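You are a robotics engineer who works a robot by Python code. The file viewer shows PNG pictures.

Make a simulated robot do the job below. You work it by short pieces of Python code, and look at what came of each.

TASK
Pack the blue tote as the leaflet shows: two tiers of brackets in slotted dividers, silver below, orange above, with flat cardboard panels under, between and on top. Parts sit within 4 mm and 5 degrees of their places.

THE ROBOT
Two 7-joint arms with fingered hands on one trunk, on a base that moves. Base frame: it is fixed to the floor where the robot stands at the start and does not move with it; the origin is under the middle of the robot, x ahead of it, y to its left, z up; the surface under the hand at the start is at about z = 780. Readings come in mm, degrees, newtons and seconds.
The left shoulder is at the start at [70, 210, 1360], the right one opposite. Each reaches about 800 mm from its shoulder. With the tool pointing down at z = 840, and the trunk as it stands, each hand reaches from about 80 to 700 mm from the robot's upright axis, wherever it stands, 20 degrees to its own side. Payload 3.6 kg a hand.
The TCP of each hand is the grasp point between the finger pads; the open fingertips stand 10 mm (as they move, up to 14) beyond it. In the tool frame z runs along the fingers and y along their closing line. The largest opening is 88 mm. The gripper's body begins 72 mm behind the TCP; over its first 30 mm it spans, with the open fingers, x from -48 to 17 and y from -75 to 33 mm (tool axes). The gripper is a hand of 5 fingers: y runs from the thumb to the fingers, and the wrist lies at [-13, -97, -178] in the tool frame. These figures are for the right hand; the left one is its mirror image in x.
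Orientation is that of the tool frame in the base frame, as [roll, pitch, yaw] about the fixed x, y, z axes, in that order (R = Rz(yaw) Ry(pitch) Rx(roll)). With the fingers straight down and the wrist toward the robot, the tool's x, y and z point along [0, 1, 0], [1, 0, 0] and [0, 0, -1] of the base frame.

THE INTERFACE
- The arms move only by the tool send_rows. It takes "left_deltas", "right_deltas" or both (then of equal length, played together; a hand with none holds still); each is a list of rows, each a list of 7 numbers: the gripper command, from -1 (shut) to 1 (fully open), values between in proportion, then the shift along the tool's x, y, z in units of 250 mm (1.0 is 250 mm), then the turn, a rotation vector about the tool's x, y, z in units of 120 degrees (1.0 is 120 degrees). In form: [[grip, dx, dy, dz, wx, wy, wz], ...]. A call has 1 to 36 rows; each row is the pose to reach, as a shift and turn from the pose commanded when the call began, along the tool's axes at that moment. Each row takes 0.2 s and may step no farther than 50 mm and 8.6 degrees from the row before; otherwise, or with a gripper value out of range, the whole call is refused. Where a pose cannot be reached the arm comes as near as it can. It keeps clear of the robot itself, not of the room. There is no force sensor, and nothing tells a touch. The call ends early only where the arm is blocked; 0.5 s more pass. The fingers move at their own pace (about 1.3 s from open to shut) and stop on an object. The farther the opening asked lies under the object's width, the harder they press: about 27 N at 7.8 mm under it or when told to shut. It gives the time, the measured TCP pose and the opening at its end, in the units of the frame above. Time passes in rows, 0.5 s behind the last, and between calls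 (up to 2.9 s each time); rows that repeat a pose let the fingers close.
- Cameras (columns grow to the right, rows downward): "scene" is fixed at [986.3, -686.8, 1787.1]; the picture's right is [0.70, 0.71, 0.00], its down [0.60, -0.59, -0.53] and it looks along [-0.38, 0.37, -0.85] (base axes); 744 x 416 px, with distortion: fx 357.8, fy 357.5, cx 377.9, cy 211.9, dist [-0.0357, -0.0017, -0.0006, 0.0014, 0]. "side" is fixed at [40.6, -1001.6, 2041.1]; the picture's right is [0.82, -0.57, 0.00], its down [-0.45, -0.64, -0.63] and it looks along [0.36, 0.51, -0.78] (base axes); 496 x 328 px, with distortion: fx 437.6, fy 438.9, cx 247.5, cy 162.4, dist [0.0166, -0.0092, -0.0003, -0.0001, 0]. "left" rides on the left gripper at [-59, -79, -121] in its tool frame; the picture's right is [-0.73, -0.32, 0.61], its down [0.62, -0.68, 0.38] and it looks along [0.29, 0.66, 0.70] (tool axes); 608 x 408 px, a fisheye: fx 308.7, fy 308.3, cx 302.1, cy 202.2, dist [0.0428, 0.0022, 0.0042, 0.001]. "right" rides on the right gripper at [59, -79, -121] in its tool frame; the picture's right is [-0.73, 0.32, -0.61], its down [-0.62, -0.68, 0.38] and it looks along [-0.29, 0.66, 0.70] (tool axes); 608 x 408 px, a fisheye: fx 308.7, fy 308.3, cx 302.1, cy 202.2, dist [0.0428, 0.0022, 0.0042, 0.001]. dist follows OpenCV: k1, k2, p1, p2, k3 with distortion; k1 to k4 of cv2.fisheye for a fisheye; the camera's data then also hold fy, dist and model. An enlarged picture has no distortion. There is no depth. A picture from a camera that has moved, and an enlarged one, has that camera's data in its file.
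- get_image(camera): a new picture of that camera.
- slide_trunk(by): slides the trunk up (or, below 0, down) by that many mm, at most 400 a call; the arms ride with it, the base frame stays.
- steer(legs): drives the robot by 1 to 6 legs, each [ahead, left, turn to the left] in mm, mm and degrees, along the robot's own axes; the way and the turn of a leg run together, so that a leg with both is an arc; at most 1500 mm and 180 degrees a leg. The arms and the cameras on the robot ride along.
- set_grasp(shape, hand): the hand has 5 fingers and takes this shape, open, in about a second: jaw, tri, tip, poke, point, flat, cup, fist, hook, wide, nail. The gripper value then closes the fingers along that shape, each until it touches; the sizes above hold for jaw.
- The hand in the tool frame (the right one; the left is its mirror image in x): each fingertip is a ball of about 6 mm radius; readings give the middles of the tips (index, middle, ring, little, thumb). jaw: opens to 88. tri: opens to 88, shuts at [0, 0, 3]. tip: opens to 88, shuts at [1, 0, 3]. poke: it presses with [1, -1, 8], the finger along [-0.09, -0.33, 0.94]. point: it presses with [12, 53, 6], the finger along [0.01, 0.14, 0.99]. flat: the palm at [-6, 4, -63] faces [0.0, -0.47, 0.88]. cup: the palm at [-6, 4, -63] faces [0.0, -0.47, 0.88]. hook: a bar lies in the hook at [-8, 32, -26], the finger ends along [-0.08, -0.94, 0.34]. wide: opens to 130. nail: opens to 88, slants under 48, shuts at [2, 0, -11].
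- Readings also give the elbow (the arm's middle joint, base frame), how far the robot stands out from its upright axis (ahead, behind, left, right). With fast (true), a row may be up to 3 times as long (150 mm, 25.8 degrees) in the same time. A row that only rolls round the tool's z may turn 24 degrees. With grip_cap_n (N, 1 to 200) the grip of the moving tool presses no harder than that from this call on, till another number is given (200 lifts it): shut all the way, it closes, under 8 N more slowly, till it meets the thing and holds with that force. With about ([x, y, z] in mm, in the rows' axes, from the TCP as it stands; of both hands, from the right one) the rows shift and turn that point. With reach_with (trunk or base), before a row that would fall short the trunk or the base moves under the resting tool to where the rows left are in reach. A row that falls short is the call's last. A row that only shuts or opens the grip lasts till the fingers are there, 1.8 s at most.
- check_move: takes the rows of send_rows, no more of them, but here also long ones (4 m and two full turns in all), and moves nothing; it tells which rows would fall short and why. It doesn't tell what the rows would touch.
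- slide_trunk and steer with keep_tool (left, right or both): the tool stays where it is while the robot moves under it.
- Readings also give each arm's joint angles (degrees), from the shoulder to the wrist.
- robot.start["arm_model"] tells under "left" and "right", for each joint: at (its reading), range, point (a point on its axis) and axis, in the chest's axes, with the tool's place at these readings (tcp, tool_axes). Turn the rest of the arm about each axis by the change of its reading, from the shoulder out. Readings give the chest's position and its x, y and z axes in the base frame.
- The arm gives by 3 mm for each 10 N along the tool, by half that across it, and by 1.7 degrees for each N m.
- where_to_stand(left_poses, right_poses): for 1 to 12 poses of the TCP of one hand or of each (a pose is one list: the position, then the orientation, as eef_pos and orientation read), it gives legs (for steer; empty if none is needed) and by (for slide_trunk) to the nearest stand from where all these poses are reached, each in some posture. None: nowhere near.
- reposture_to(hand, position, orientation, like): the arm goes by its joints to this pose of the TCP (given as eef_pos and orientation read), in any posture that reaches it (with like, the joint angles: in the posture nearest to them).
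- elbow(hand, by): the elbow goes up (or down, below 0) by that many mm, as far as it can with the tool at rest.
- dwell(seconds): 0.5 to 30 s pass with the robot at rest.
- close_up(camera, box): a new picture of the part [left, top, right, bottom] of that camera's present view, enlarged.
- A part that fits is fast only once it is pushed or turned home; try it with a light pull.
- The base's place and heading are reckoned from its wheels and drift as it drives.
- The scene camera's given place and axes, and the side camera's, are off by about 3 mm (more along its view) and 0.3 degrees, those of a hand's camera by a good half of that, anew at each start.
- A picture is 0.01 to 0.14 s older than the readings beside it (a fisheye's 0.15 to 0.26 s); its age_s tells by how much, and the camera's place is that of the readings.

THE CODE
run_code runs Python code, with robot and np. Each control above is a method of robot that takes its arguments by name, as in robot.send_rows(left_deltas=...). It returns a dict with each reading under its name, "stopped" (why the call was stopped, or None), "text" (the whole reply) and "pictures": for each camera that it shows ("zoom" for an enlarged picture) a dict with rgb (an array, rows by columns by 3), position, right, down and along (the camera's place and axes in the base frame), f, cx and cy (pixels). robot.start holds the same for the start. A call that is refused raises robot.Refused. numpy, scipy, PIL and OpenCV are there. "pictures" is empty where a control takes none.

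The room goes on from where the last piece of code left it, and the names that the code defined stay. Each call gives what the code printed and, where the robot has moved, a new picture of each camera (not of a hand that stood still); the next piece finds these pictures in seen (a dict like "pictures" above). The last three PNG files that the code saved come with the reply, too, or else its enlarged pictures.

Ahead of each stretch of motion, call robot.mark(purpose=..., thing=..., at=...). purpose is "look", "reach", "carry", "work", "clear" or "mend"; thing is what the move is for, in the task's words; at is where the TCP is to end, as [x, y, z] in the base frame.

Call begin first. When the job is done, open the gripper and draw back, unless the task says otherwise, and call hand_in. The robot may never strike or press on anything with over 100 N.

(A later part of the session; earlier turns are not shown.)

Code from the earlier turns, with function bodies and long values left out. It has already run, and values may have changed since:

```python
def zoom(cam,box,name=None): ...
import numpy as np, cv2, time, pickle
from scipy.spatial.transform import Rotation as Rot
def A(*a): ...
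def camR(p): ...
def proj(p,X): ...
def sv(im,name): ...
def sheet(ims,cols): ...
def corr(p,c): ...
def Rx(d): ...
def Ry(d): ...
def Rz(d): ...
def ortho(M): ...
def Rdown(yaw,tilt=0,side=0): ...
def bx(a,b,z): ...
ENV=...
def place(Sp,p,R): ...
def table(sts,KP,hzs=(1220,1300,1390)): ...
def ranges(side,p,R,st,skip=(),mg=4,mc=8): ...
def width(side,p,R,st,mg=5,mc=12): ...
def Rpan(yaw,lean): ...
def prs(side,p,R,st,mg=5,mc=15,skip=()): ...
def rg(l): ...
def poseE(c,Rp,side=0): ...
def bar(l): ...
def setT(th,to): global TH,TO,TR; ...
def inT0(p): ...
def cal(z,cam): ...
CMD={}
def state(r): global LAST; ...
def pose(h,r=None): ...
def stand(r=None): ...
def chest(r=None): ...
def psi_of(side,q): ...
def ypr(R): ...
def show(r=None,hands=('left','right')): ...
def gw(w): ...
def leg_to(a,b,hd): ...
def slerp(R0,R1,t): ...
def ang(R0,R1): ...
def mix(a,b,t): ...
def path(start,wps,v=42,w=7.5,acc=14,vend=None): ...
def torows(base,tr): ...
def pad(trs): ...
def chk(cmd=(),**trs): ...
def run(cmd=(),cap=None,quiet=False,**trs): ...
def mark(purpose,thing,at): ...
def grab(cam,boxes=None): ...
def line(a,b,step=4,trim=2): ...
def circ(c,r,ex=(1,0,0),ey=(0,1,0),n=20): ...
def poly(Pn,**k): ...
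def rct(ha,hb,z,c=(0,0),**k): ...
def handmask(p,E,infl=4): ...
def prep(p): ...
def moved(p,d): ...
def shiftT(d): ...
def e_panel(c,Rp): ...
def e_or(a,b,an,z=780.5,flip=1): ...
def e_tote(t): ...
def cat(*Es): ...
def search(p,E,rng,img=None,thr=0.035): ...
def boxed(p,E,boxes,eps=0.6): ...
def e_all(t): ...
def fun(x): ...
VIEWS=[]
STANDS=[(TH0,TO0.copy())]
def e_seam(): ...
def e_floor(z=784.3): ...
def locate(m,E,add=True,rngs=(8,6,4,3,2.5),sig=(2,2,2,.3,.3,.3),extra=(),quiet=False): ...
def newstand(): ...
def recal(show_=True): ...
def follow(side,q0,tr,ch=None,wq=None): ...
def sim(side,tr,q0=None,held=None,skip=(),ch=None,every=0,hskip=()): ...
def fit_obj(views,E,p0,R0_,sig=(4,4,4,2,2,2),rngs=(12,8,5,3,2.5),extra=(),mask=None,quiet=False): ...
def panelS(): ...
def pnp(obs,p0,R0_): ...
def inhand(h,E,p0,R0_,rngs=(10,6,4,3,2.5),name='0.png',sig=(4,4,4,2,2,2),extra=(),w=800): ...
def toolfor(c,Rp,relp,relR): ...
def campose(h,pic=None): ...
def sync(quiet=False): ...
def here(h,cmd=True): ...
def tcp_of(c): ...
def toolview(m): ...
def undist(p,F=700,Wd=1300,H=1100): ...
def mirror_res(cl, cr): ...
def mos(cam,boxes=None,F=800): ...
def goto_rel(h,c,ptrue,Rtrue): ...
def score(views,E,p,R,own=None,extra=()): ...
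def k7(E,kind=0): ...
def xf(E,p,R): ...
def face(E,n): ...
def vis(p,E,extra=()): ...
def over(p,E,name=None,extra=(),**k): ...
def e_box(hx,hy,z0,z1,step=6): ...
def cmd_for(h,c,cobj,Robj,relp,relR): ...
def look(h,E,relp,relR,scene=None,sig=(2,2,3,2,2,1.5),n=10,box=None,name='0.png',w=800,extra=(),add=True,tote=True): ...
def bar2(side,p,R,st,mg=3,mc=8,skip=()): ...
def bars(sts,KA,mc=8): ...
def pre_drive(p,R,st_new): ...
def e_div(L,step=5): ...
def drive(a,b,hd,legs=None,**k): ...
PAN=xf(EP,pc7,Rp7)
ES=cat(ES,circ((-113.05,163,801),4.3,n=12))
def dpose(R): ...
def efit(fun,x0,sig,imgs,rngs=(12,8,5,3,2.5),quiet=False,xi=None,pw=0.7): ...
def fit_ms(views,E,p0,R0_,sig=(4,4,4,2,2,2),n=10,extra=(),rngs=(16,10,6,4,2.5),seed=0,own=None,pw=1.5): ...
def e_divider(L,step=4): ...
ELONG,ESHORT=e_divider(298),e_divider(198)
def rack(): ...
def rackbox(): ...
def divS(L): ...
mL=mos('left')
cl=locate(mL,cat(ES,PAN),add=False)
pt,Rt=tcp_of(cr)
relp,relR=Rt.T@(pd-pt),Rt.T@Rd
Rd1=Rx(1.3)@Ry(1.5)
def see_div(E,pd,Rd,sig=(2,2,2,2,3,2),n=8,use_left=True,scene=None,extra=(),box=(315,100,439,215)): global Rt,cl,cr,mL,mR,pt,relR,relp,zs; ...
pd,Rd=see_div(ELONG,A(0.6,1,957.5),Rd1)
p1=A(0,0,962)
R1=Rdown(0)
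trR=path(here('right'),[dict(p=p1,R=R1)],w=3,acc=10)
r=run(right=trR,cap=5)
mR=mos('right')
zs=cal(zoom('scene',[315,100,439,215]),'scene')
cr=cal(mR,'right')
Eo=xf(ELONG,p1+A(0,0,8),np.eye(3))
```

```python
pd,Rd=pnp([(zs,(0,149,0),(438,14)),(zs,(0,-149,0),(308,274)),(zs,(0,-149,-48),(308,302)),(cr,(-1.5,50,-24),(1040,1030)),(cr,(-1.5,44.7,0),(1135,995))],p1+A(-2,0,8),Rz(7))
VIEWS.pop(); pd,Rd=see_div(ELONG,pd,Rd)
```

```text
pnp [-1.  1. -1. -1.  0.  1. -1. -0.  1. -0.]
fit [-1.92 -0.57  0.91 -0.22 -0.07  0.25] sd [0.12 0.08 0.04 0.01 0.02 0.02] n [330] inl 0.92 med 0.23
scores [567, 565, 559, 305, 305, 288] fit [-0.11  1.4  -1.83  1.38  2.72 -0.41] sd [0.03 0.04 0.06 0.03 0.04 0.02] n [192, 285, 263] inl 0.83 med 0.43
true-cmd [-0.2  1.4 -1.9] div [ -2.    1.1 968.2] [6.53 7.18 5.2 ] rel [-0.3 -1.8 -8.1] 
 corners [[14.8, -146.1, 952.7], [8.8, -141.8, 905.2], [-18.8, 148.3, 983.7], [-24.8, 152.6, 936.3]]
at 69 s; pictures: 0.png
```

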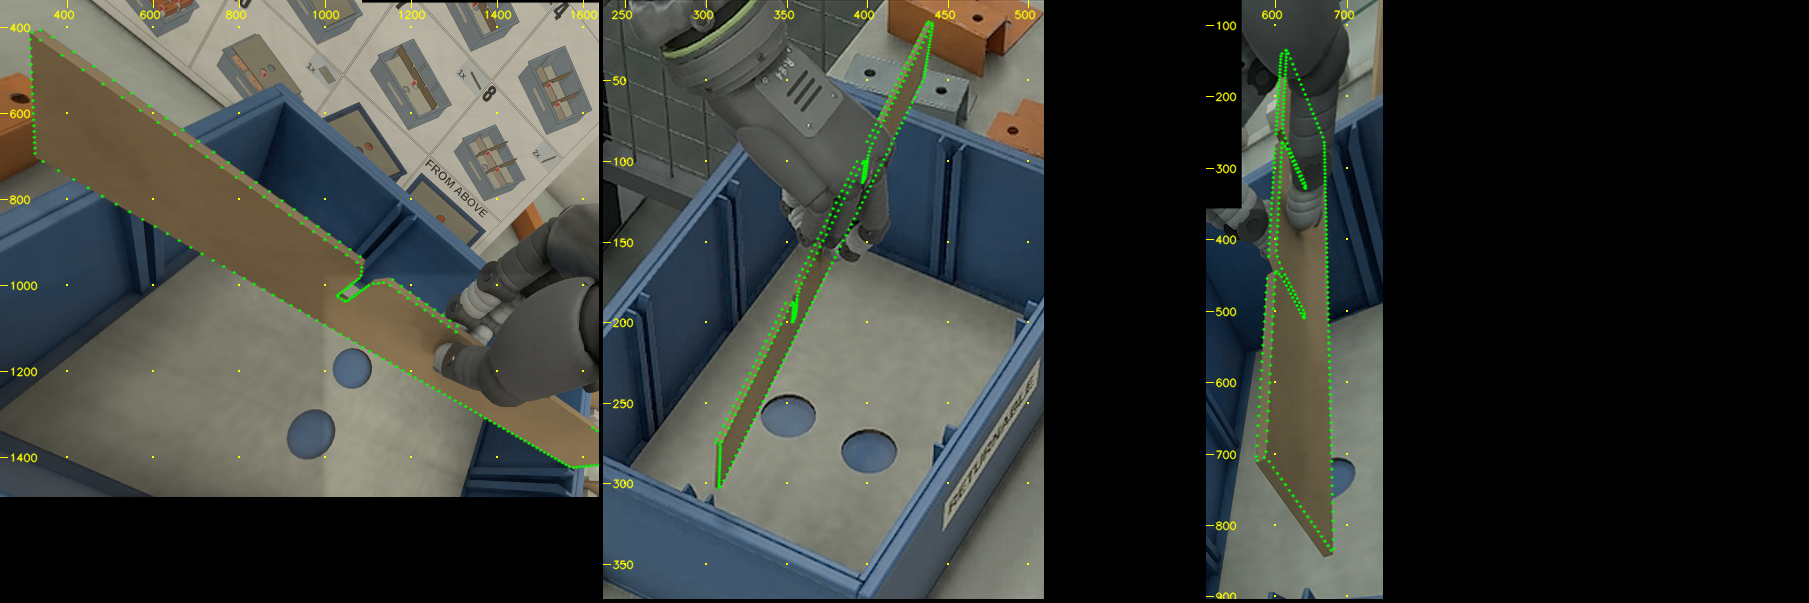

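```python
Rd1=Rx(1.3)@Ry(1.5); p1,R1=cmd_for('right',cr,A(0.6,1.0,958),Rd1,relp,relR); print(p1,ypr(R1))
trR=path(here('right'),[dict(p=p1,R=R1)],v=30,w=2,acc=10); sim('right',trR,held=place(divS(298),relp,relR))
r=run(right=trR); print(r['right_fingertips'])
pd,Rd=see_div(ELONG,A(0.6,1,958),Rd1,sig=(2,2,2,2,3,3),n=12)
```

```text
[  3.34  -0.97 952.04] [-6.64  5.54 -4.07]
right 8 rows arm (159.2, 'toteN')@7 self (97.1, 'col')@7 hand (96.0, 'toteF')@7 held (7.1, 'ribR')@1 short 0.1 psi [14, 14, 12, 11, 10, 8, 8, 7] end [-14.  14. -29. 120. -30. -75.  49.]
t 71.1 stopped None stand [-393.1   79.7   10.2 1393.2]
  right [  3.   -0.6 951.9] [-6.6  5.6 -4.2] w 0.0 q [-16.  12. -28. 120. -31. -74.  48.] psi 5
   err [-0.4  0.4 -0.1] [-0.15 -0.03 -0.01]
[[6.6, 1.8, 4.1], [-6.7, 5.2, 3.3], [-20.9, -3.6, -53.9], [-30.8, -4.9, -58.8], [-0.2, -7.8, 3.0]]
fit [-0.68  3.72 -0.08  0.64 -0.24  0.04] sd [0.22 0.15 0.08 0.02 0.04 0.04] n [243] inl 0.63 med 0.63
scores [380, 358, 349, 343, 337, 335] fit [-0.36  1.25  2.15  0.77 -0.94  0.26] sd [0.04 0.06 0.07 0.04 0.08 0.02] n [93, 286, 191] inl 0.65 med 0.62
true-cmd [-1.5 -0.3 -1.9] div [  0.3   2.2 960.2] [0.25 0.56 2.08] rel [  2.6  -0.9 -10.4] 
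 corners [[0.9, -146.7, 954.8], [0.5, -145.0, 906.8], [-0.3, 151.1, 965.6], [-0.8, 152.8, 917.6]]
at 71 s; pictures: scene, right, side, 0.png
```

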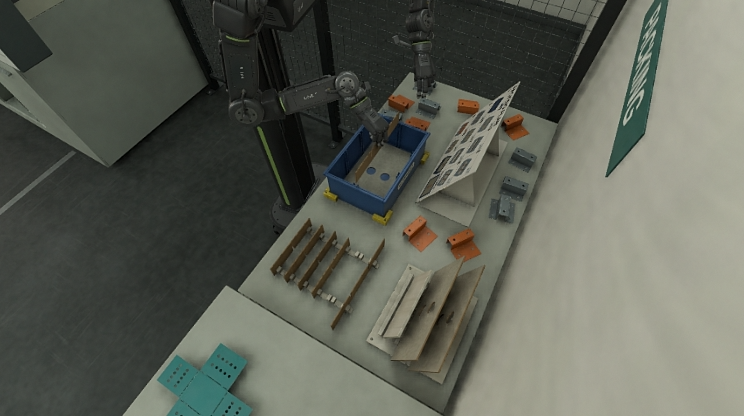

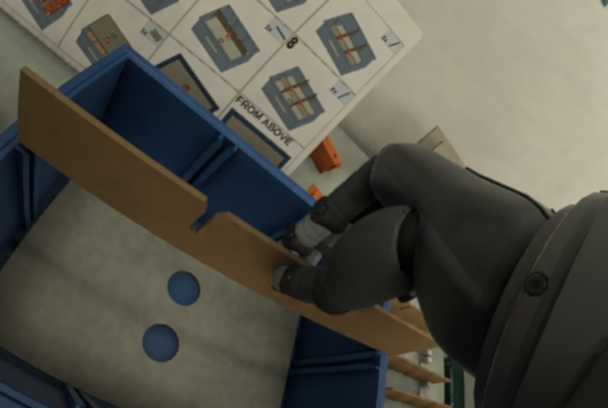

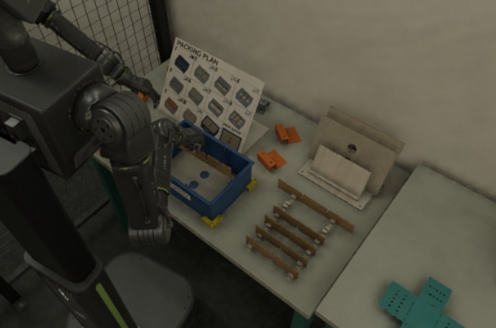

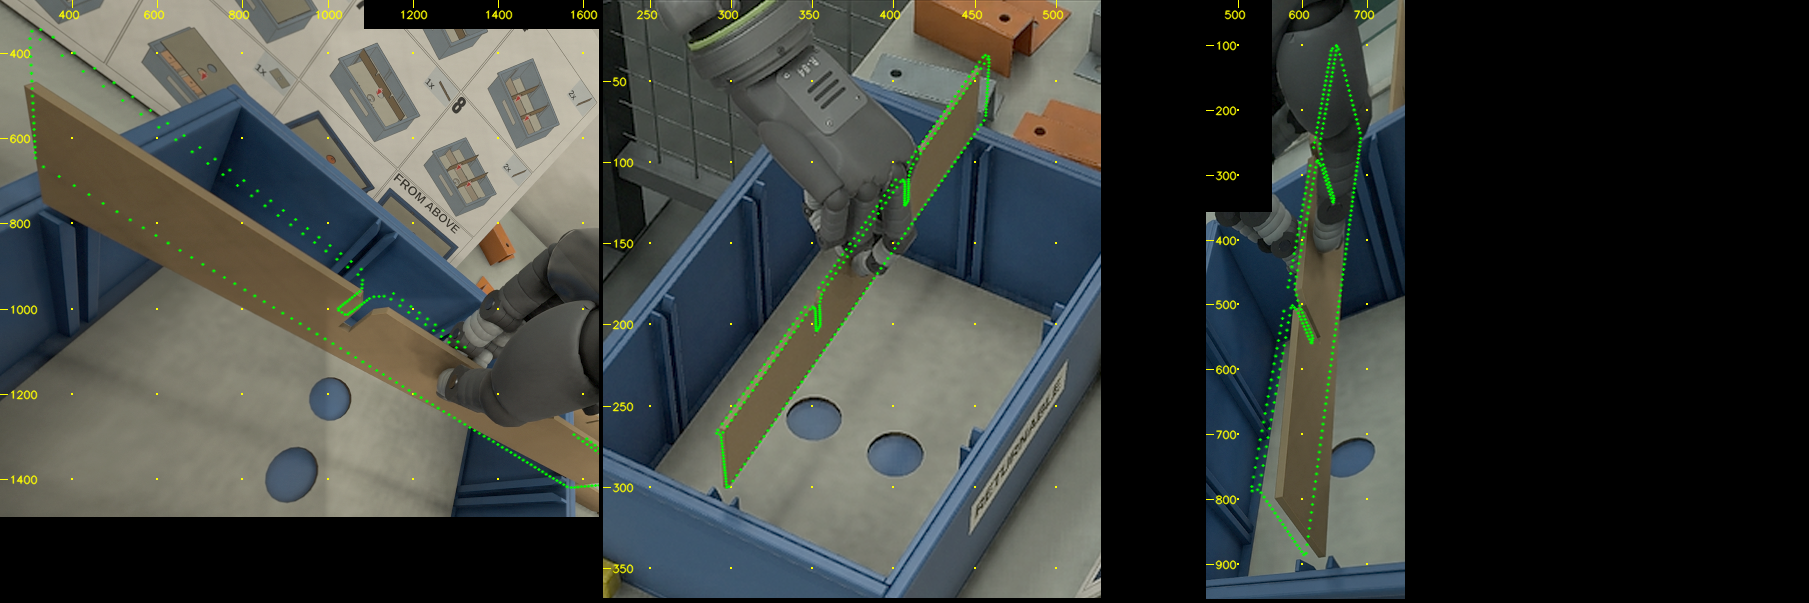

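```python
VIEWS.pop(); cr=cal(mR,'right')
pd,Rd=pnp([(zs,(0,149,0),(452,41)),(zs,(0,-149,0),(291,268)),(zs,(0,-149,-48),(296,301)),(cr,(-1.5,50,-24),(1042,1048)),(cr,(-1.5,149,0),(290,478)),(cr,(-1.5,149,-48),(332,758)),(cl,(0,149,0),(562,800)),(cl,(0,149,-48),(630,888))],pd,Rd)
ob=[(pd+Rd@A(0,0,-24),A(4,152,27),Rd)]
cr=locate(mR,cat(ES,PAN),extra=ob,rngs=(14,10,6,4,2.5)); pt,Rt=tcp_of(cr); print(pt-CMD['right'][0])
vs=[(cr,mR),(zs,zs),(cl,mL)]; pd,Rd=fit_ms(vs,ELONG,pd,Rd,sig=(1.5,1.5,1.5,1,2,1),n=6,rngs=(10,6,4,2.5)); relp,relR=Rt.T@(pd-pt),Rt.T@Rd
print(pd,dpose(Rd),relp,[(pd+Rd@A(0,y,z)).round(1).tolist() for y in (-149,149) for z in (0,-48)])
Eo=cat(xf(ELONG,pd,Rd)); sv(sheet([over(c,cat(Eo,e_seam()),w=600,mg=30) for c,m in vs],3),'0.png')
```

```text
pnp [-0.  2.  3. -4. -1. -1. -5. -3. -1.  4. -2.  1. -6. -6. -4. -4.]
fit [ 0.17 -0.34 -0.43  0.   -0.69 -0.33] sd [0.14 0.08 0.04 0.01 0.02 0.02] n [316] inl 0.88 med 0.26
[-0.36  1.44 -0.61]
scores [554, 554, 546, 424, 374, 282] fit [-0.96  1.72 -1.07  0.68 -0.52  0.19] sd [0.03 0.04 0.06 0.03 0.04 0.01] n [182, 287, 256] inl 0.81 med 0.45
[ -0.19   0.71 959.35] [ 1.89  0.64 -1.12] [-0.65 -2.47 -8.14] [[4.7, -148.2, 962.2], [4.2, -149.1, 914.2], [-5.1, 149.6, 956.5], [-5.6, 148.7, 908.5]]
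at 71 s; pictures: 0.png
```

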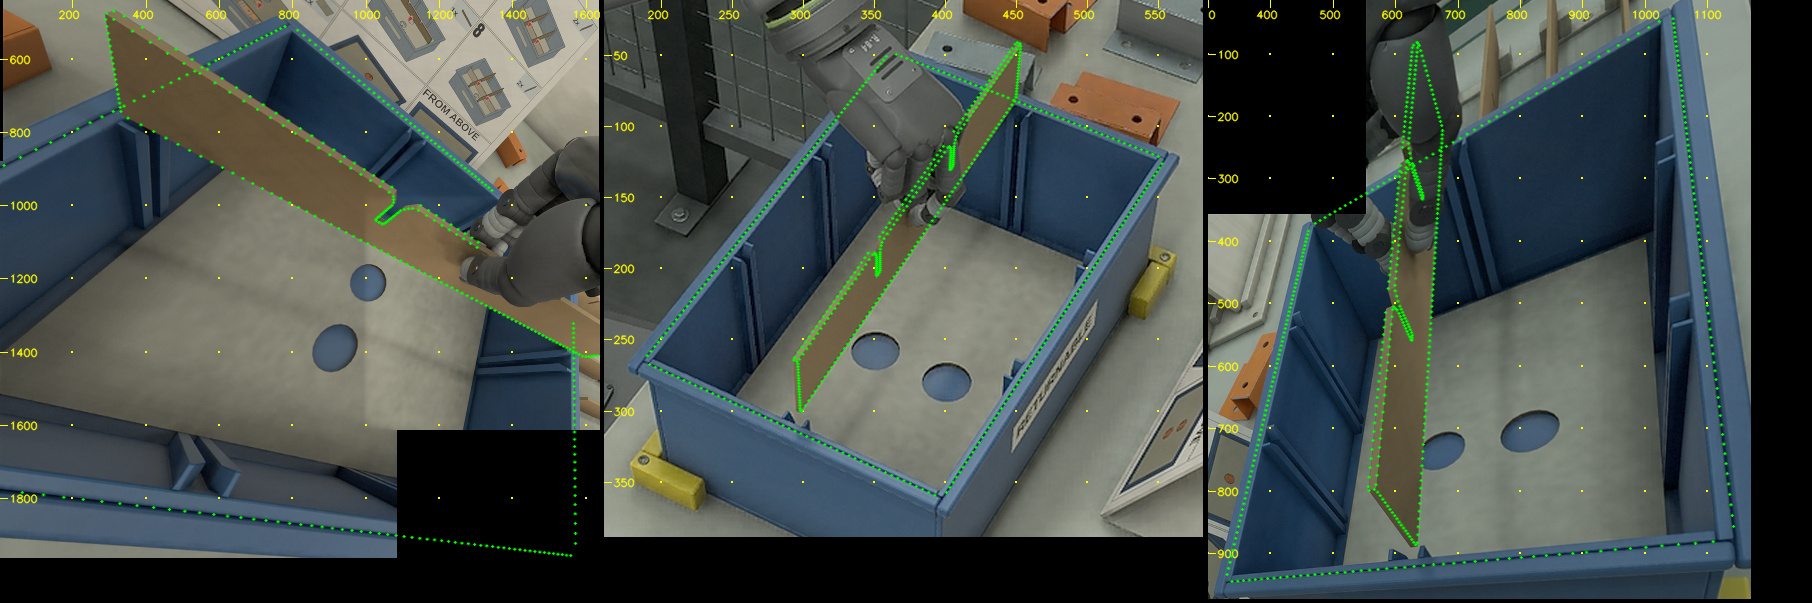

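```python
Rd1=Rx(-1.1)@Ry(0.6)
w1=cmd_for('right',cr,A(0.5,-0.5,956),Rd1,relp,relR); w2=cmd_for('right',cr,A(0.5,-0.5,948.5),Rd1,relp,relR); w3=cmd_for('right',cr,A(0.5,1.2,947.5),Rd1,relp,relR); w4=cmd_for('right',cr,A(0.3,0.6,938),Rx(-0.6),relp,relR); w5=cmd_for('right',cr,A(0,0,925),Rx(0),relp,relR)
g=-1; p0,R0c,_=here('right')
trR=[mix((p0,R0c,g,0),(*w1,g,0),t)[:3] for t in (0.35,0.75,1)]+[mix((*w1,g,0),(*w2,g,0),t)[:3] for t in (0.4,0.8,1)]+[(*w3,g)]+[mix((*w3,g,0),(*w4,g,0),t)[:3] for t in (0.4,1)]+[mix((*w4,g,0),(*w5,g,0),t)[:3] for t in (0.55,1)]
r=run(right=trR); print(r['right_fingertips'])
pd,Rd=see_div(ELONG,A(0,0,925),np.eye(3),sig=(1.5,1.5,3,2,2,1),n=10)
```

```text
t 73.7 stopped None stand [-393.1   79.7   10.2 1393.1]
  right [  2.8  -1.4 915.5] [-8.6  6.  -3.1] w 0.0 q [-16.  11. -27. 113. -33. -68.  53.] psi 4
   err [-0.8  0.2 -2.2] [-0.22  0.09  0.  ]
[[8.6, 2.1, 3.8], [-6.7, 5.2, 3.3], [-20.9, -3.6, -53.9], [-30.8, -4.9, -58.8], [-0.5, -7.8, 1.7]]
fit [-1.56  1.75 -0.54  0.14  0.27  0.42] sd [0.31 0.2  0.07 0.03 0.05 0.05] n [172] inl 0.65 med 0.71
scores [468, 468, 467, 467, 432, 404] fit [-0.6  -0.29 -0.93 -1.47 -0.37 -0.38] sd [0.04 0.05 0.06 0.04 0.05 0.02] n [183, 279, 217] inl 0.72 med 0.55
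true-cmd [-1.4  0.2 -1. ] div [ -0.6  -0.3 924.1] [-0.39 -0.37 -1.47] rel [ 0.3 -2.1 -7.7] 
 corners [[-1.6, -149.2, 927.9], [-1.3, -150.5, 879.9], [0.4, 148.7, 920.2], [0.7, 147.4, 872.3]]
at 74 s; pictures: scene, right, side, 0.png
```

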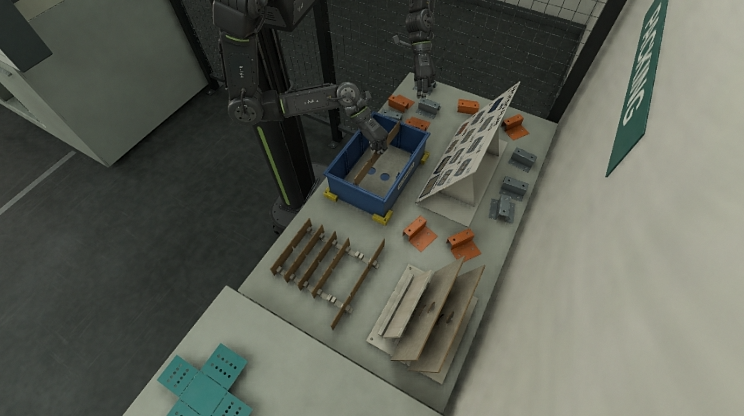

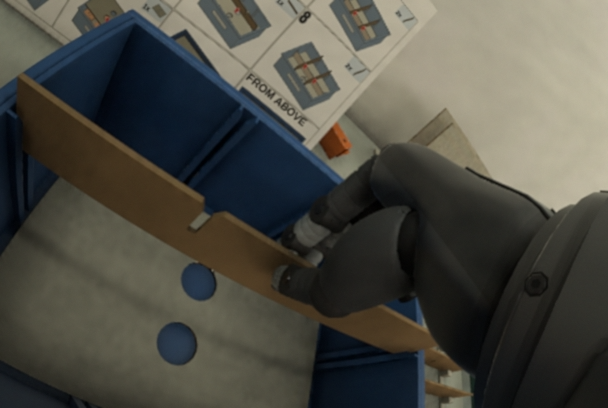

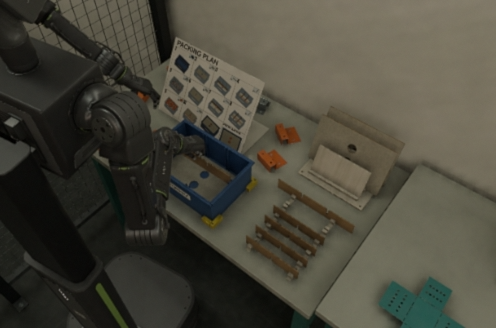

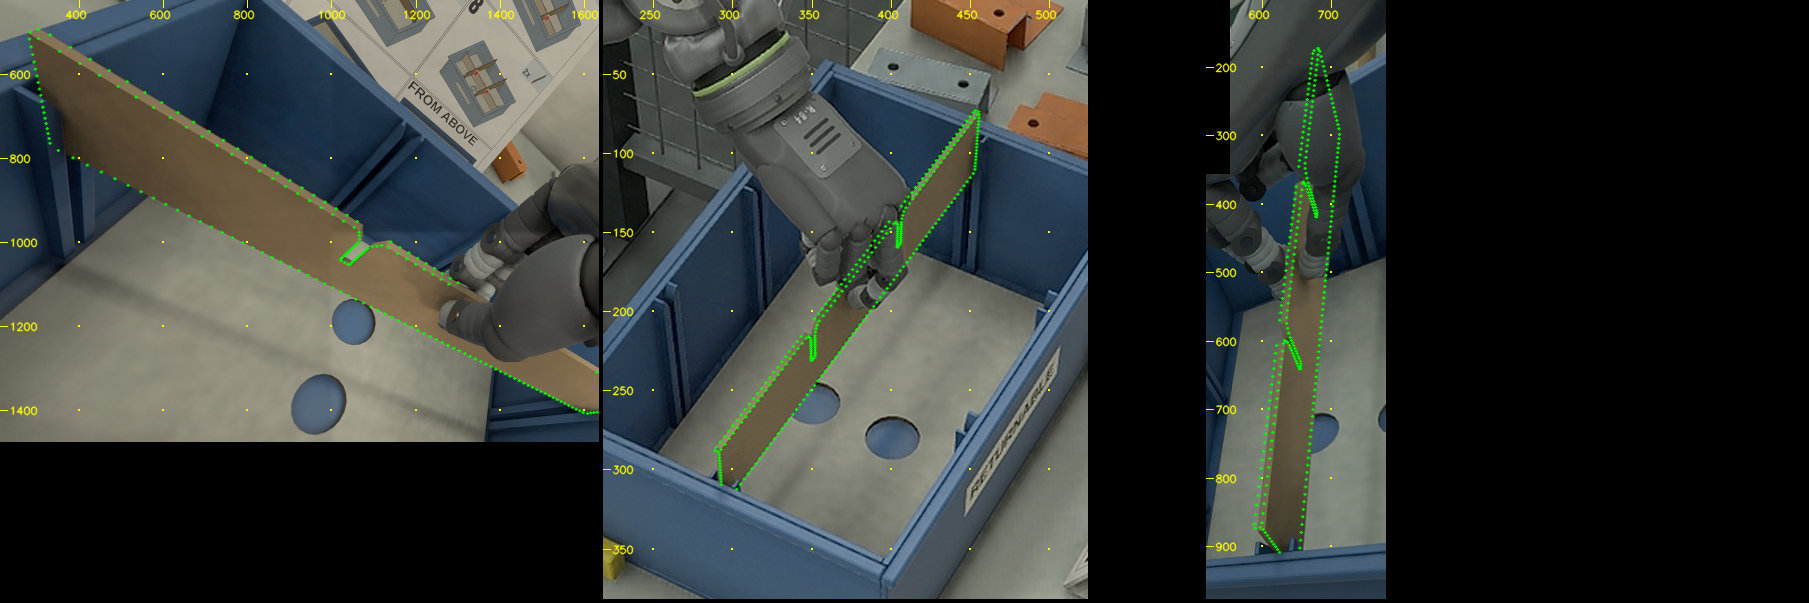

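```python
VIEWS.pop()
w1=cmd_for('right',cr,A(0,0.3,880),Rx(-0.3),relp,relR); w2=cmd_for('right',cr,A(0,0.3,835),Rx(0),relp,relR)
trR=path(here('right'),[dict(p=w1[0],R=w1[1],v=18,r=10),dict(p=w2[0],R=w2[1],v=16)],acc=8); sim('right',trR,skip=('floor',))
trR+=[(*w2,gw(16))]
r=run(right=trR); print(r['right_fingertips'])
pd,Rd=see_div(ELONG,A(0,0,836.3),np.eye(3),sig=(1,1,3,1,1,.3),n=6)
```

```text
right 7 rows arm (34.9, 'toteN')@6 self (79.1, 'col')@6 hand (21.1, 'toteN')@6 held - short 0.0 psi [4, 5, 5, 5, 5, 4, 4] end [-14.  10. -27.  93. -37. -52.  63.]
t 76.5 stopped None stand [-393.1   79.7   10.2 1392.4]
  right [  2.6  -2.3 826.5] [-8.3  5.4 -1.8] w 15.7 q [-13.  13. -31.  94. -37. -55.  67.] psi 9
   err [-1.6 -1.4 -2.1] [-0.32  0.11  0.1 ]
[[6.4, 13.9, 2.7], [-6.8, 13.8, 3.6], [-21.2, -6.4, -47.2], [-30.3, -6.4, -52.7], [0.3, -15.2, 2.0]]
fit [ 1.93  1.22  0.58  0.06 -0.5   0.32] sd [0.27 0.16 0.12 0.04 0.08 0.04] n [86] inl 0.71 med 0.32
scores [385, 381, 373, 370, 351, 316] fit [-1.08 -1.02 -0.04  0.24 -1.34  0.04] sd [0.04 0.05 0.09 0.05 0.07 0.02] n [104, 237, 210] inl 0.77 med 0.52
true-cmd [-0.3 -1.1 -0.5] div [ -1.1  -1.  836.3] [ 0.04 -1.34  0.24] rel [ 0.  -4.3 -8.6] 
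 corners [[-1.0, -150.0, 835.6], [0.1, -149.8, 787.7], [-1.2, 148.0, 836.9], [-0.1, 148.2, 788.9]]
at 77 s; pictures: scene, right, side, 0.png
```

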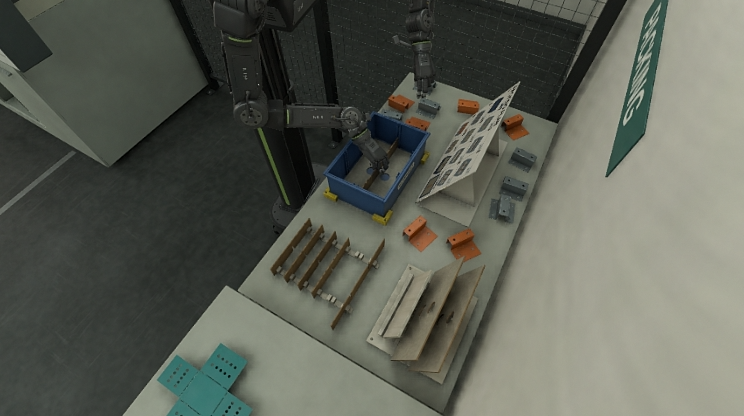

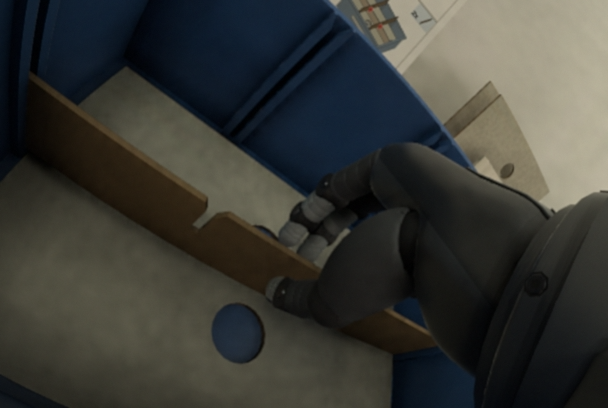

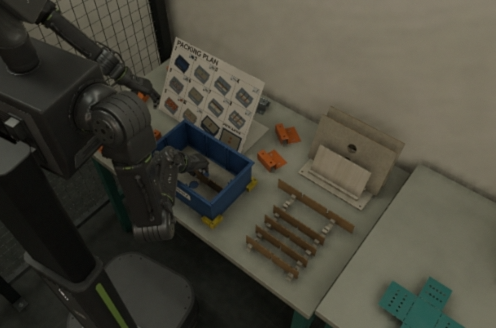

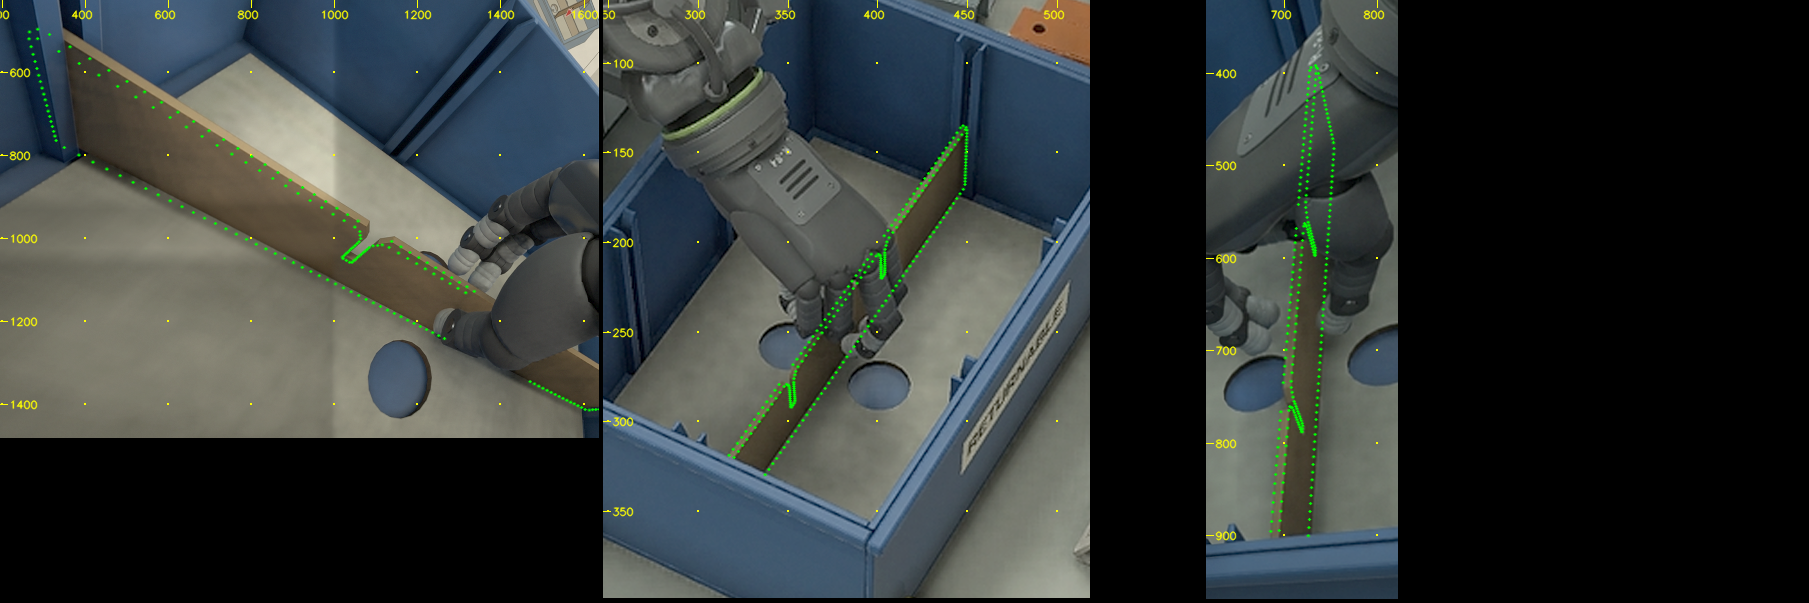

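```python
VIEWS.pop(); recal(False)
REL_DIV=(relp.copy(),Rdown(-7.5,5.5,-1).T)
ENV['L1']=bx((-1.5,1.5),(-149,149),(788,836.3))
def reach_div(i,off,w=22):
    a=-90+48*(i-1); pg=A(a,-385.2+off,822); p0=CMD['right'][0]; Rg=Rdown(0)
    tr=path(here('right'),[dict(p=p0+A(0,0,25),v=20,r=12),dict(p=A(p0[0],p0[1]-30,950),r=60),dict(p=A(a*0.7,-260,945),R=slerp(CMD['right'][1],Rg,0.85),r=70,g=gw(w)),dict(p=pg+A(0,0,45),R=Rg,r=25),dict(p=pg,v=14)])
    return tr,pg,Rg
trR,pg,Rg=reach_div(4,-19); q=sim('right',trR,skip=('div4','L1','floor'))
def hover_div(a,b,zc=960):
    relp_=A(19,-2.3,-8.2) ; Rd1=Rz(90)@Ry(1.0); return toolfor(A(a,b,zc),Rd1,relp_,REL_DIV[1])
ph,Rh=hover_div(0,50); print(ph,ypr(Rh))
tr2=path(trR[-1],[dict(p=pg+A(0,0,30),v=14,r=15),dict(p=pg+A(-10,30,150),R=slerp(Rg,Rh,0.1),r=90),dict(p=ph+A(0,-50,14),R=slerp(Rg,Rh,0.93),r=40),dict(p=ph,R=Rh)],w=6.5)
sim('right',tr2,q0=q,skip=('div4',)); chk(right=trR+tr2);
```

```text
right 17 rows arm (47.6, 'toteN')@0 self (96.8, 'col')@0 hand (16.9, 'div3')@16 held - short 0.1 psi [9, 13, 28, 54, 76, 93, 108, 128, 133] end [ 16.  65. -74.  57.  59.   7.  33.]
[ 19.37  50.39 952.38] [82.51  4.51 -1.13]
right 18 rows arm (126.7, 'div2')@0 self (179.9, 'chest')@17 hand (21.8, 'div3')@0 held - short 0.1 psi [131, 122, 116, 106, 84, 64] end [ 16.  42. -46. 105.  63. -50. -38.]
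check(35 rows): every row is in reach
at 77 s; pictures: scene, side
```

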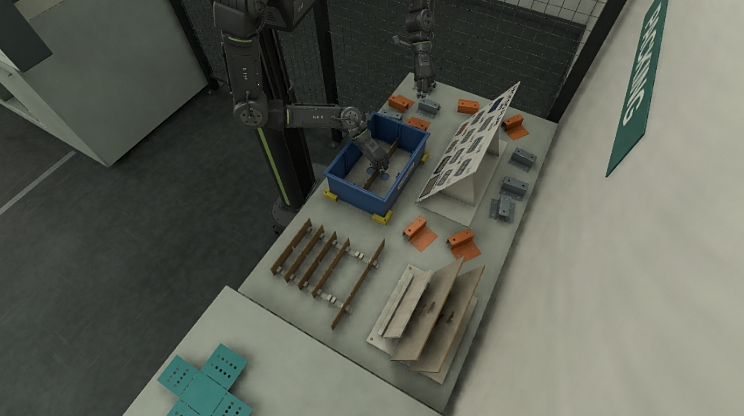

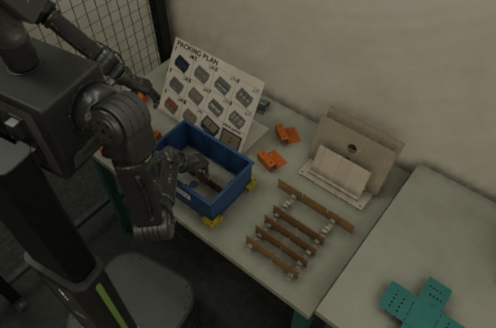

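```python
def reach_div(i,off,w=22):
    a=-90+48*(i-1); pg=A(a+1.5,-385.7+off,822); p0=CMD['right'][0]; Rg=Rdown(0)
    tr=path(here('right'),[dict(p=p0+A(0,0,25),v=20,r=12),dict(p=A(p0[0],p0[1]-30,950),r=60),dict(p=A(a*0.7,-260,945),R=slerp(CMD['right'][1],Rg,0.85),r=70,g=gw(w)),dict(p=pg+A(0,0,45),R=Rg,r=25),dict(p=pg,v=14)])
    return tr,pg,Rg
trR,pg,Rg=reach_div(4,-19)
mark('reach','short divider',pg)
r=run(right=trR+[(pg,Rg,-1)],cap=5); print(r['right_fingertips'])
mR=mos('right'); cr=locate(mR,cat(ES,rack()),extra=rackbox(),add=False,rngs=(12,8,5,3,2.5)); pt,Rt=tcp_of(cr); print(pt-CMD['right'][0])
pd,Rd=fit_ms([(cr,mR)],ESHORT,A(54,-385.3,830.3),np.eye(3),sig=(1.5,.5,.5,.3,2,.3),n=6,rngs=(10,6,4,2.5)); print(pd,dpose(Rd),Rt.T@(pd-pt))
over(cr,xf(ESHORT,pd,Rd),'0.png',w=700);
```

```text
t 82.4 stopped None stand [-393.5   80.6   10.2 1392.5]
  right [  56.4 -405.1  821.7] [0.1 0.  0.1] w 0.0 q [ 14.  65. -71.  58.  58.   7.  32.] psi 132
   err [ 0.9 -0.4 -0.3] [0.1  0.   0.06]
[[6.2, 3.6, 3.1], [-7.5, 4.3, 4.0], [-20.9, -5.9, -52.1], [-29.8, -6.8, -57.2], [-0.6, -6.9, 1.8]]
fit [-0.46  0.75  1.48  0.14 -0.1  -0.07] sd [0.07 0.05 0.03 0.01 0.02 0.01] n [613] inl 0.77 med 0.44
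[ 0.55 -0.18 -1.64]
scores [116, 116, 116, 114, 90, 73] fit [-0.51  1.02  0.86  0.47 -0.04 -0.06] sd [0.05 0.08 0.08 0.07 0.08 0.04] n [152] inl 0.88 med 0.27
[  53.49 -384.28  831.16] [-0.06 -0.04  0.47] [ 20.63  -2.49 -10.78]
at 82 s; pictures: scene, right, side, 0.png
```

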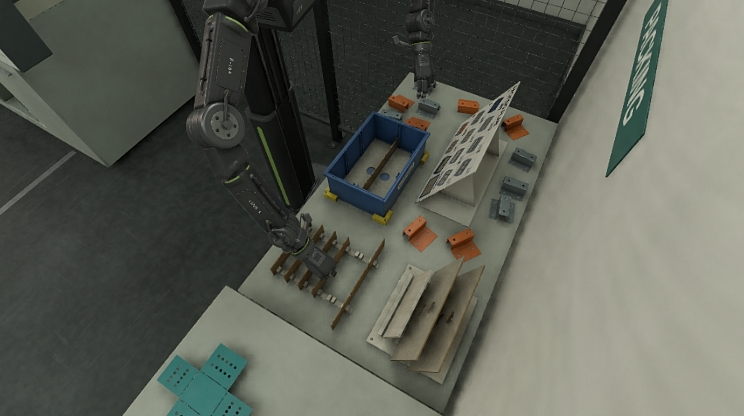

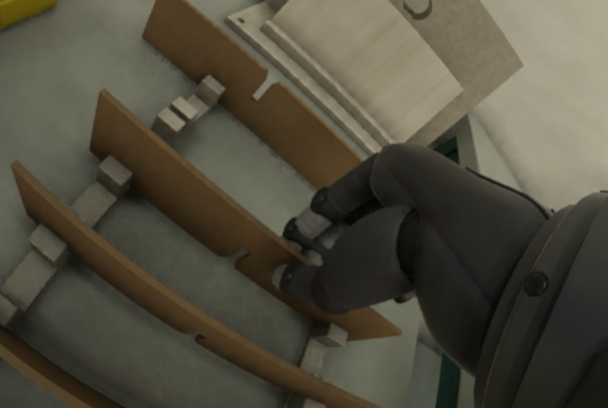

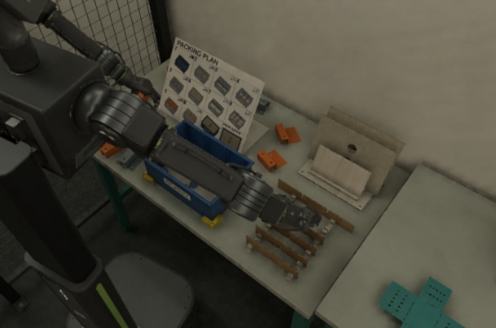

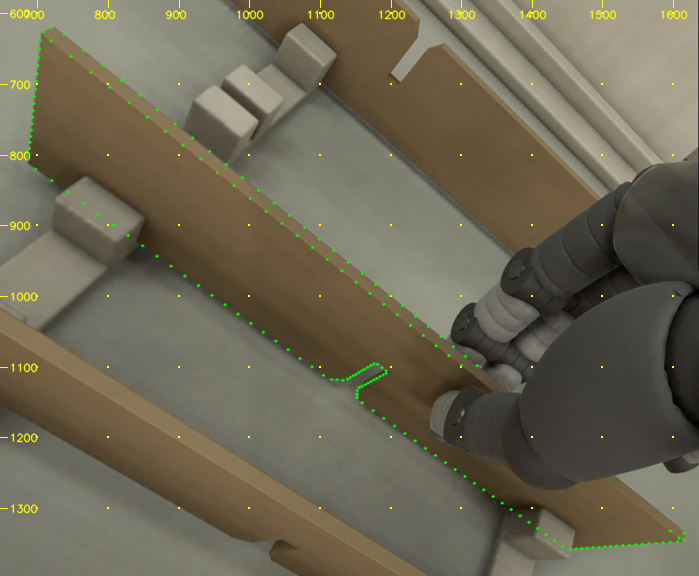

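```python
relp,relR=Rt.T@(pd-pt),Rdown(-4,3,0).T
def carry_div(pg,b,zc=965):
    ph,Rh=toolfor(A(0,b,zc),Rz(90),relp,relR); Rg=Rdown(0)
    return path(here('right'),[dict(p=pg+A(0,0,30),v=14,r=15),dict(p=pg+A(-10,30,155),R=slerp(Rg,Rh,0.1),r=90),dict(p=ph+A(0,-50,14),R=slerp(Rg,Rh,0.93),r=40),dict(p=ph,R=Rh)],w=6,acc=10)
del ENV['div4']; trR=carry_div(pg,50); sim('right',trR,held=place(divS(198),relp,relR))
mark('carry','short divider, into the left grooves',A(19,50,828))
r=run(right=trR); print(r['right_fingertips'])
LD=xf(ELONG,A(-0.5,-0.7,836.3),np.eye(3)); SC1=cat(ES,PAN,LD)
pd,Rd=see_div(ESHORT,A(0,50,965),Rz(90),sig=(2,2,2,4,4,4),n=16,scene=SC1)
```

```text
right 21 rows arm (124.0, 'div2')@0 self (177.1, 'chest')@20 hand (31.7, 'div3')@0 held (13.5, 'table')@0 short 0.0 psi [130, 121, 117, 117, 96, 76, 61] end [ 19.  40. -48. 103.  66. -54. -40.]
t 87.9 stopped None stand [-393.5   80.6   10.2 1391.9]
  right [ 19.7  49.  954. ] [85.9  3.1 -0. ] w 0.0 q [ 17.  40. -44. 105.  65. -55. -41.] psi 57
   err [-1.1 -2.6 -0.4] [ 0.1  -0.01 -0.14]
[[7.6, 4.6, 3.7], [-7.5, 3.0, 3.8], [-21.4, -5.0, -53.7], [-31.1, -5.7, -58.5], [-0.6, -6.9, 1.8]]
fit [-1.07  2.26 -0.4   0.52  0.06  0.26] sd [0.15 0.17 0.1  0.03 0.03 0.03] n [420] inl 0.74 med 0.58
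scores [208, 199, 196, 191, 188, 185] fit [ 1.06  0.4   0.35 -0.42  0.04  0.15] sd [0.06 0.04 0.05 0.05 0.12 0.04] n [72, 157, 122] inl 0.59 med 0.69
true-cmd [-0.3 -0.9 -0.9] div [ -0.4  51.1 965.3] [90.15 -0.42 -0.04] rel [ 20.9  -0.3 -11.8] 
 corners [[98.6, 51.3, 966.1], [99.0, 51.3, 918.1], [-99.4, 50.8, 964.6], [-99.0, 50.8, 916.6]]
at 88 s; pictures: scene, right, side, 0.png
```

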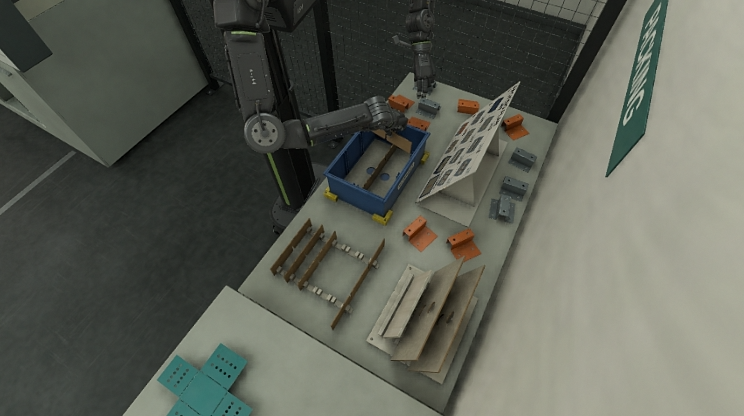

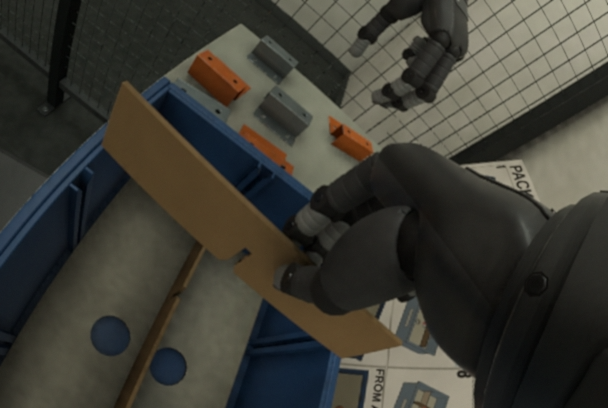

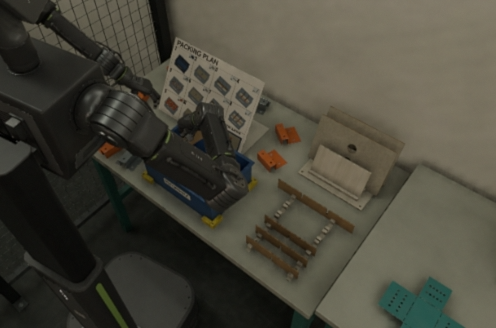

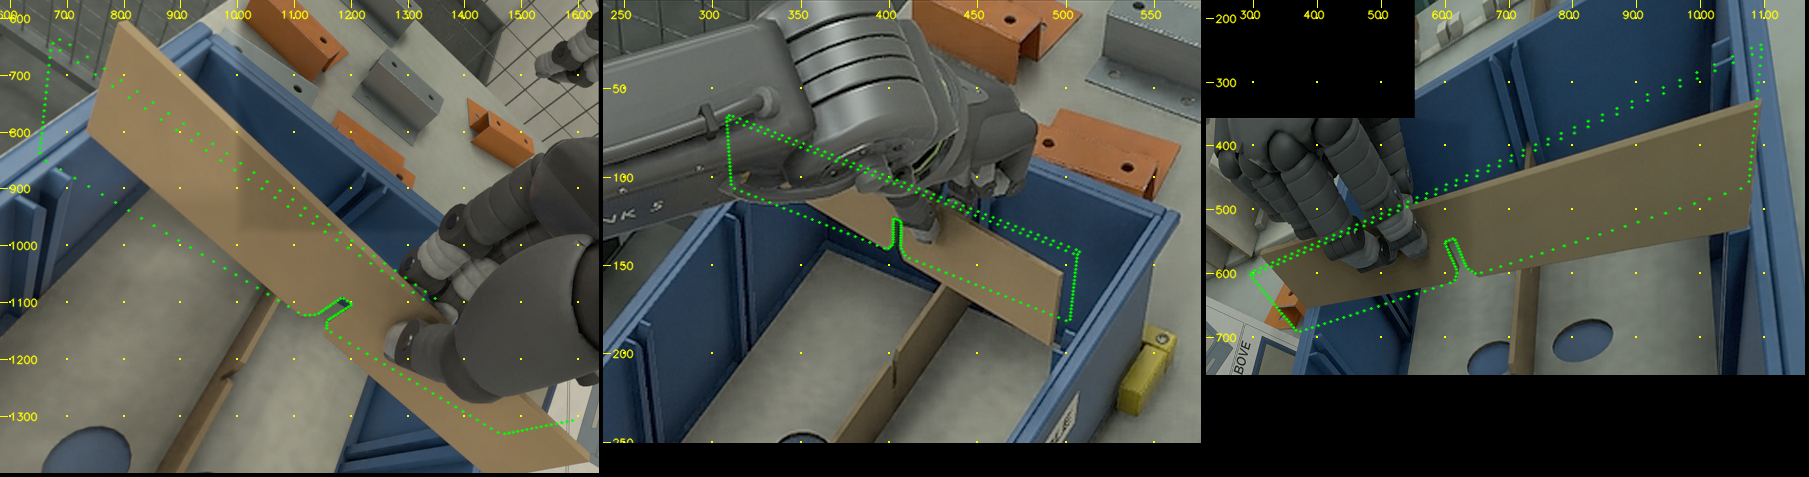

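```python
def colprob(m,kind):
    k='_c'+kind
    if k not in m:
        im=cv2.GaussianBlur(m['rgb'],(0,0),1.2).astype(np.float32)+3; r,g,b=im[...,0],im[...,1],im[...,2]; rb=np.log(r/b); rg=np.log(r/g)
        sg=lambda x:1/(1+np.exp(-np.clip(x,-30,30)))
        m[k]={'brown':lambda:sg((rb-0.33)/0.04)*sg((0.42-rg)/0.04)*sg((rg-0.06)/0.02),'orange':lambda:sg((rg-0.36)/0.04),'card':lambda:sg((rb-0.03)/0.03)*sg((0.36-rb)/0.04)}[kind]()
    return m[k]
def tensor(m,s):
    k='_t%d'%s
    if k not in m:
        g=prep(m); xx=yy=xy=0
        for c in g: gx=cv2.Sobel(c,cv2.CV_32F,1,0)/8; gy=cv2.Sobel(c,cv2.CV_32F,0,1)/8; xx=xx+gx*gx; yy=yy+gy*gy; xy=xy+gx*gy
        w=m['_ok']/(xx+yy+0.02); m[k]=[cv2.GaussianBlur((a*w).astype(np.float32),(0,0),s)*np.sqrt(s) for a in (xx-yy,2*xy)]
    return m[k]
def cem(views,E,p0,R0_,sig,inside=None,outside=None,kind=None,extra=(),N=500,it=14,seed=0,wc=2.0):
    g=np.random.default_rng(seed); sig=np.array(sig,float); mu=np.zeros(6); C=np.diag(sig**2); E=E[::max(1,len(E)//220)]
    def look_(img,uv):
        H,Wd=img.shape; u=np.nan_to_num(uv[...,0]).clip(0,Wd-1).astype(int); v=np.nan_to_num(uv[...,1]).clip(0,H-1).astype(int); return img[v,u]
    for k in range(it):
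        s=8 if k<it*0.35 else 4 if k<it*0.7 else 2; X_=g.multivariate_normal(mu,C,N); X_[0]=mu
        Ps=p0+X_[:,:3]@R0_.T; Rs=R0_@Rot.from_rotvec(np.radians(X_[:,3:])).as_matrix(); sc=-0.004*((X_/sig)**2).sum(1); pm,Rm=Ps[0],Rs[0]
        for c,m in views:
            e=E[vis(c,xf(E,pm,Rm),extra)]
            if len(e)>5:
                Xw=np.einsum('nij,kj->nki',Rs,e[:,:3])+Ps[:,None]; Tw=np.einsum('nij,kj->nki',Rs,e[:,3:6]); uv=proj(c,Xw); t=proj(c,Xw+0.2*Tw)-uv; t/=np.linalg.norm(t,axis=2,keepdims=True)+1e-9
                a,b=tensor(m,s); sc+=((t[...,1]**2-t[...,0]**2)*look_(a,uv)-2*t[...,0]*t[...,1]*look_(b,uv)).sum(1)/len(E)
            if kind:
                for pts,sg in ((inside,1),(outside,-1)):
                    q=pts[vis(c,k7(np.c_[pm+pts@Rm.T,np.zeros((len(pts),3))]),extra)]
                    if len(q): sc+=wc*0.25*sg*(look_(colprob(m,kind),proj(c,np.einsum('nij,kj->nki',Rs,q)+Ps[:,None]))-0.5).sum(1)/len(pts)
        el=X_[np.argsort(-sc)[:N//12]]; C=0.35*C+0.65*(np.cov(el.T)+0.5*np.outer(el.mean(0)-mu,el.mean(0)-mu))+np.diag((0.02*sig)**2); mu=el.mean(0)
    return p0+R0_@mu[:3],R0_@Rot.from_rotvec(np.radians(mu[3:])).as_matrix()
def div_io(L):
    ins=np.array([[0,y,z] for y in np.linspace(-L/2+3,L/2-3,30) for z in (-3,-24,-45)]); out=np.array([[0,y,z] for y in np.linspace(-L/2,L/2,30) for z in (6,-54)]+[[0,s*(L/2+5),z] for s in (-1,1) for z in np.linspace(-48,0,8)])
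    return ins,out
def see_div(E,pd,Rd,sig=(2.5,2.5,2.5,6,4,8),scene=None,extra=(),box=(315,100,439,215),fresh=True,use_left=True,h='right'):
    global mR,mL,zs,cr,cl,pt,Rt,relp,relR
    sc=cat(ES,PAN) if scene is None else scene; L=E[:,1].max()
    if fresh:
        mR=mos('right'); zs=cal(zoom('scene',list(box)),'scene')
        if use_left: mL=mos('left')
    cr=cal(mR,'right'); vs=[(cr,mR),(zs,zs)]
    if use_left: cl=locate(mL,sc,add=False,extra=extra,quiet=True); vs.append((cl,mL))
    pd,Rd=cem(vs,E,pd,Rd,sig,*div_io(2*L),'brown',extra); ob=[(pd+Rd@A(0,0,-24),A(4,L+3,27),Rd)]
    cr=locate2(mR,sc,extra=ob+list(extra)); pt,Rt=tcp_of(cr); vs[0]=(cr,mR)
    pd,Rd=fit_ms(vs,E,pd,Rd,sig=(1.5,1.5,1.5,1,1.5,1),n=6,extra=extra,rngs=(10,6,4,2.5),pw=1); relp,relR=Rt.T@(pd-pt),Rt.T@Rd
    print('true-cmd',(pt-CMD['right'][0]).round(1),'div',pd.round(1),dpose(Rd),'rel',relp.round(1),ypr(relR.T).round(1),'\n corners',[(pd+Rd@A(0,y,z)).round(1).tolist() for y in (-L,L) for z in (0,-48)])
    Eo=xf(E,pd,Rd); sv(sheet([over(c,Eo,w=560,mg=70,extra=extra) for c,m in vs],3),'0.png'); return pd,Rd
def locate2(m,E,extra=(),add=False,sig=(1.5,1.5,1.5,.3,.3,.3),n=5,quiet=False):
    """camera located with several starts about the TCP"""
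    b=cal(m,m['cam']); E=E[vis(b,E,extra)]; g=np.random.default_rng(1); best=None; sig=np.array(sig,float)
    for k in range(n):
        x=efit(lambda x:[(corr(b,x),E)],np.zeros(6),sig,[m],(12,8,5,3,2.5),True,xi=g.normal(size=6)*sig*(k>0),pw=1.5); c=corr(b,x)
        ok,tg,nn=search(c,E,2.5,m); r=((proj(c,E[:,:3])-tg)*nn).sum(1); s=(ok*np.exp(-0.5*(r/0.9)**2)).sum()-1.1*((x/sig)**2).sum()
        if best is None or s>best[0]: best=(s,x,ok.sum())
    if not quiet: print('cam',best[1].round(2),'score %d of %d'%(best[0],best[2]))
    c=corr(b,best[1])
    if add:
        C=np.diag(A(.9,.9,.9,.15,.15,.15)**2); VIEWS.append(dict(cam=m['cam'],st=len(STANDS)-1,p=np.array(m['position']),R=ortho(camR(m)),P=c['position'],Q=ortho(camR(c)),L=np.linalg.cholesky(np.linalg.inv(C)).T))
    return c
VIEWS.pop(); t=time.time(); pd,Rd=see_div(ESHORT,A(0,50,965),Rz(90),scene=SC1,fresh=False); print(time.time()-t)
```

```text
cam [-0.8   2.   -0.29  0.46  0.02  0.28] score 294 of 424
scores [382, 382, 382, 302, 297, 268] fit [-0.78  0.42 -0.73  0.15 -0.29  0.08] sd [0.03 0.04 0.03 0.03 0.06 0.02] n [175, 181, 192] inl 0.75 med 0.59
true-cmd [-0.2 -0.8 -0.8] div [  0.   53.1 963.5] [79.48  0.02 -3.43] rel [20.7  1.5 -9.8] [6.6 6.8 0.5] 
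 corners [[97.3, 35.1, 964.6], [97.3, 32.2, 916.7], [-97.3, 71.2, 962.5], [-97.4, 68.3, 914.6]]
15.243986368179321
at 88 s; pictures: 0.png
```

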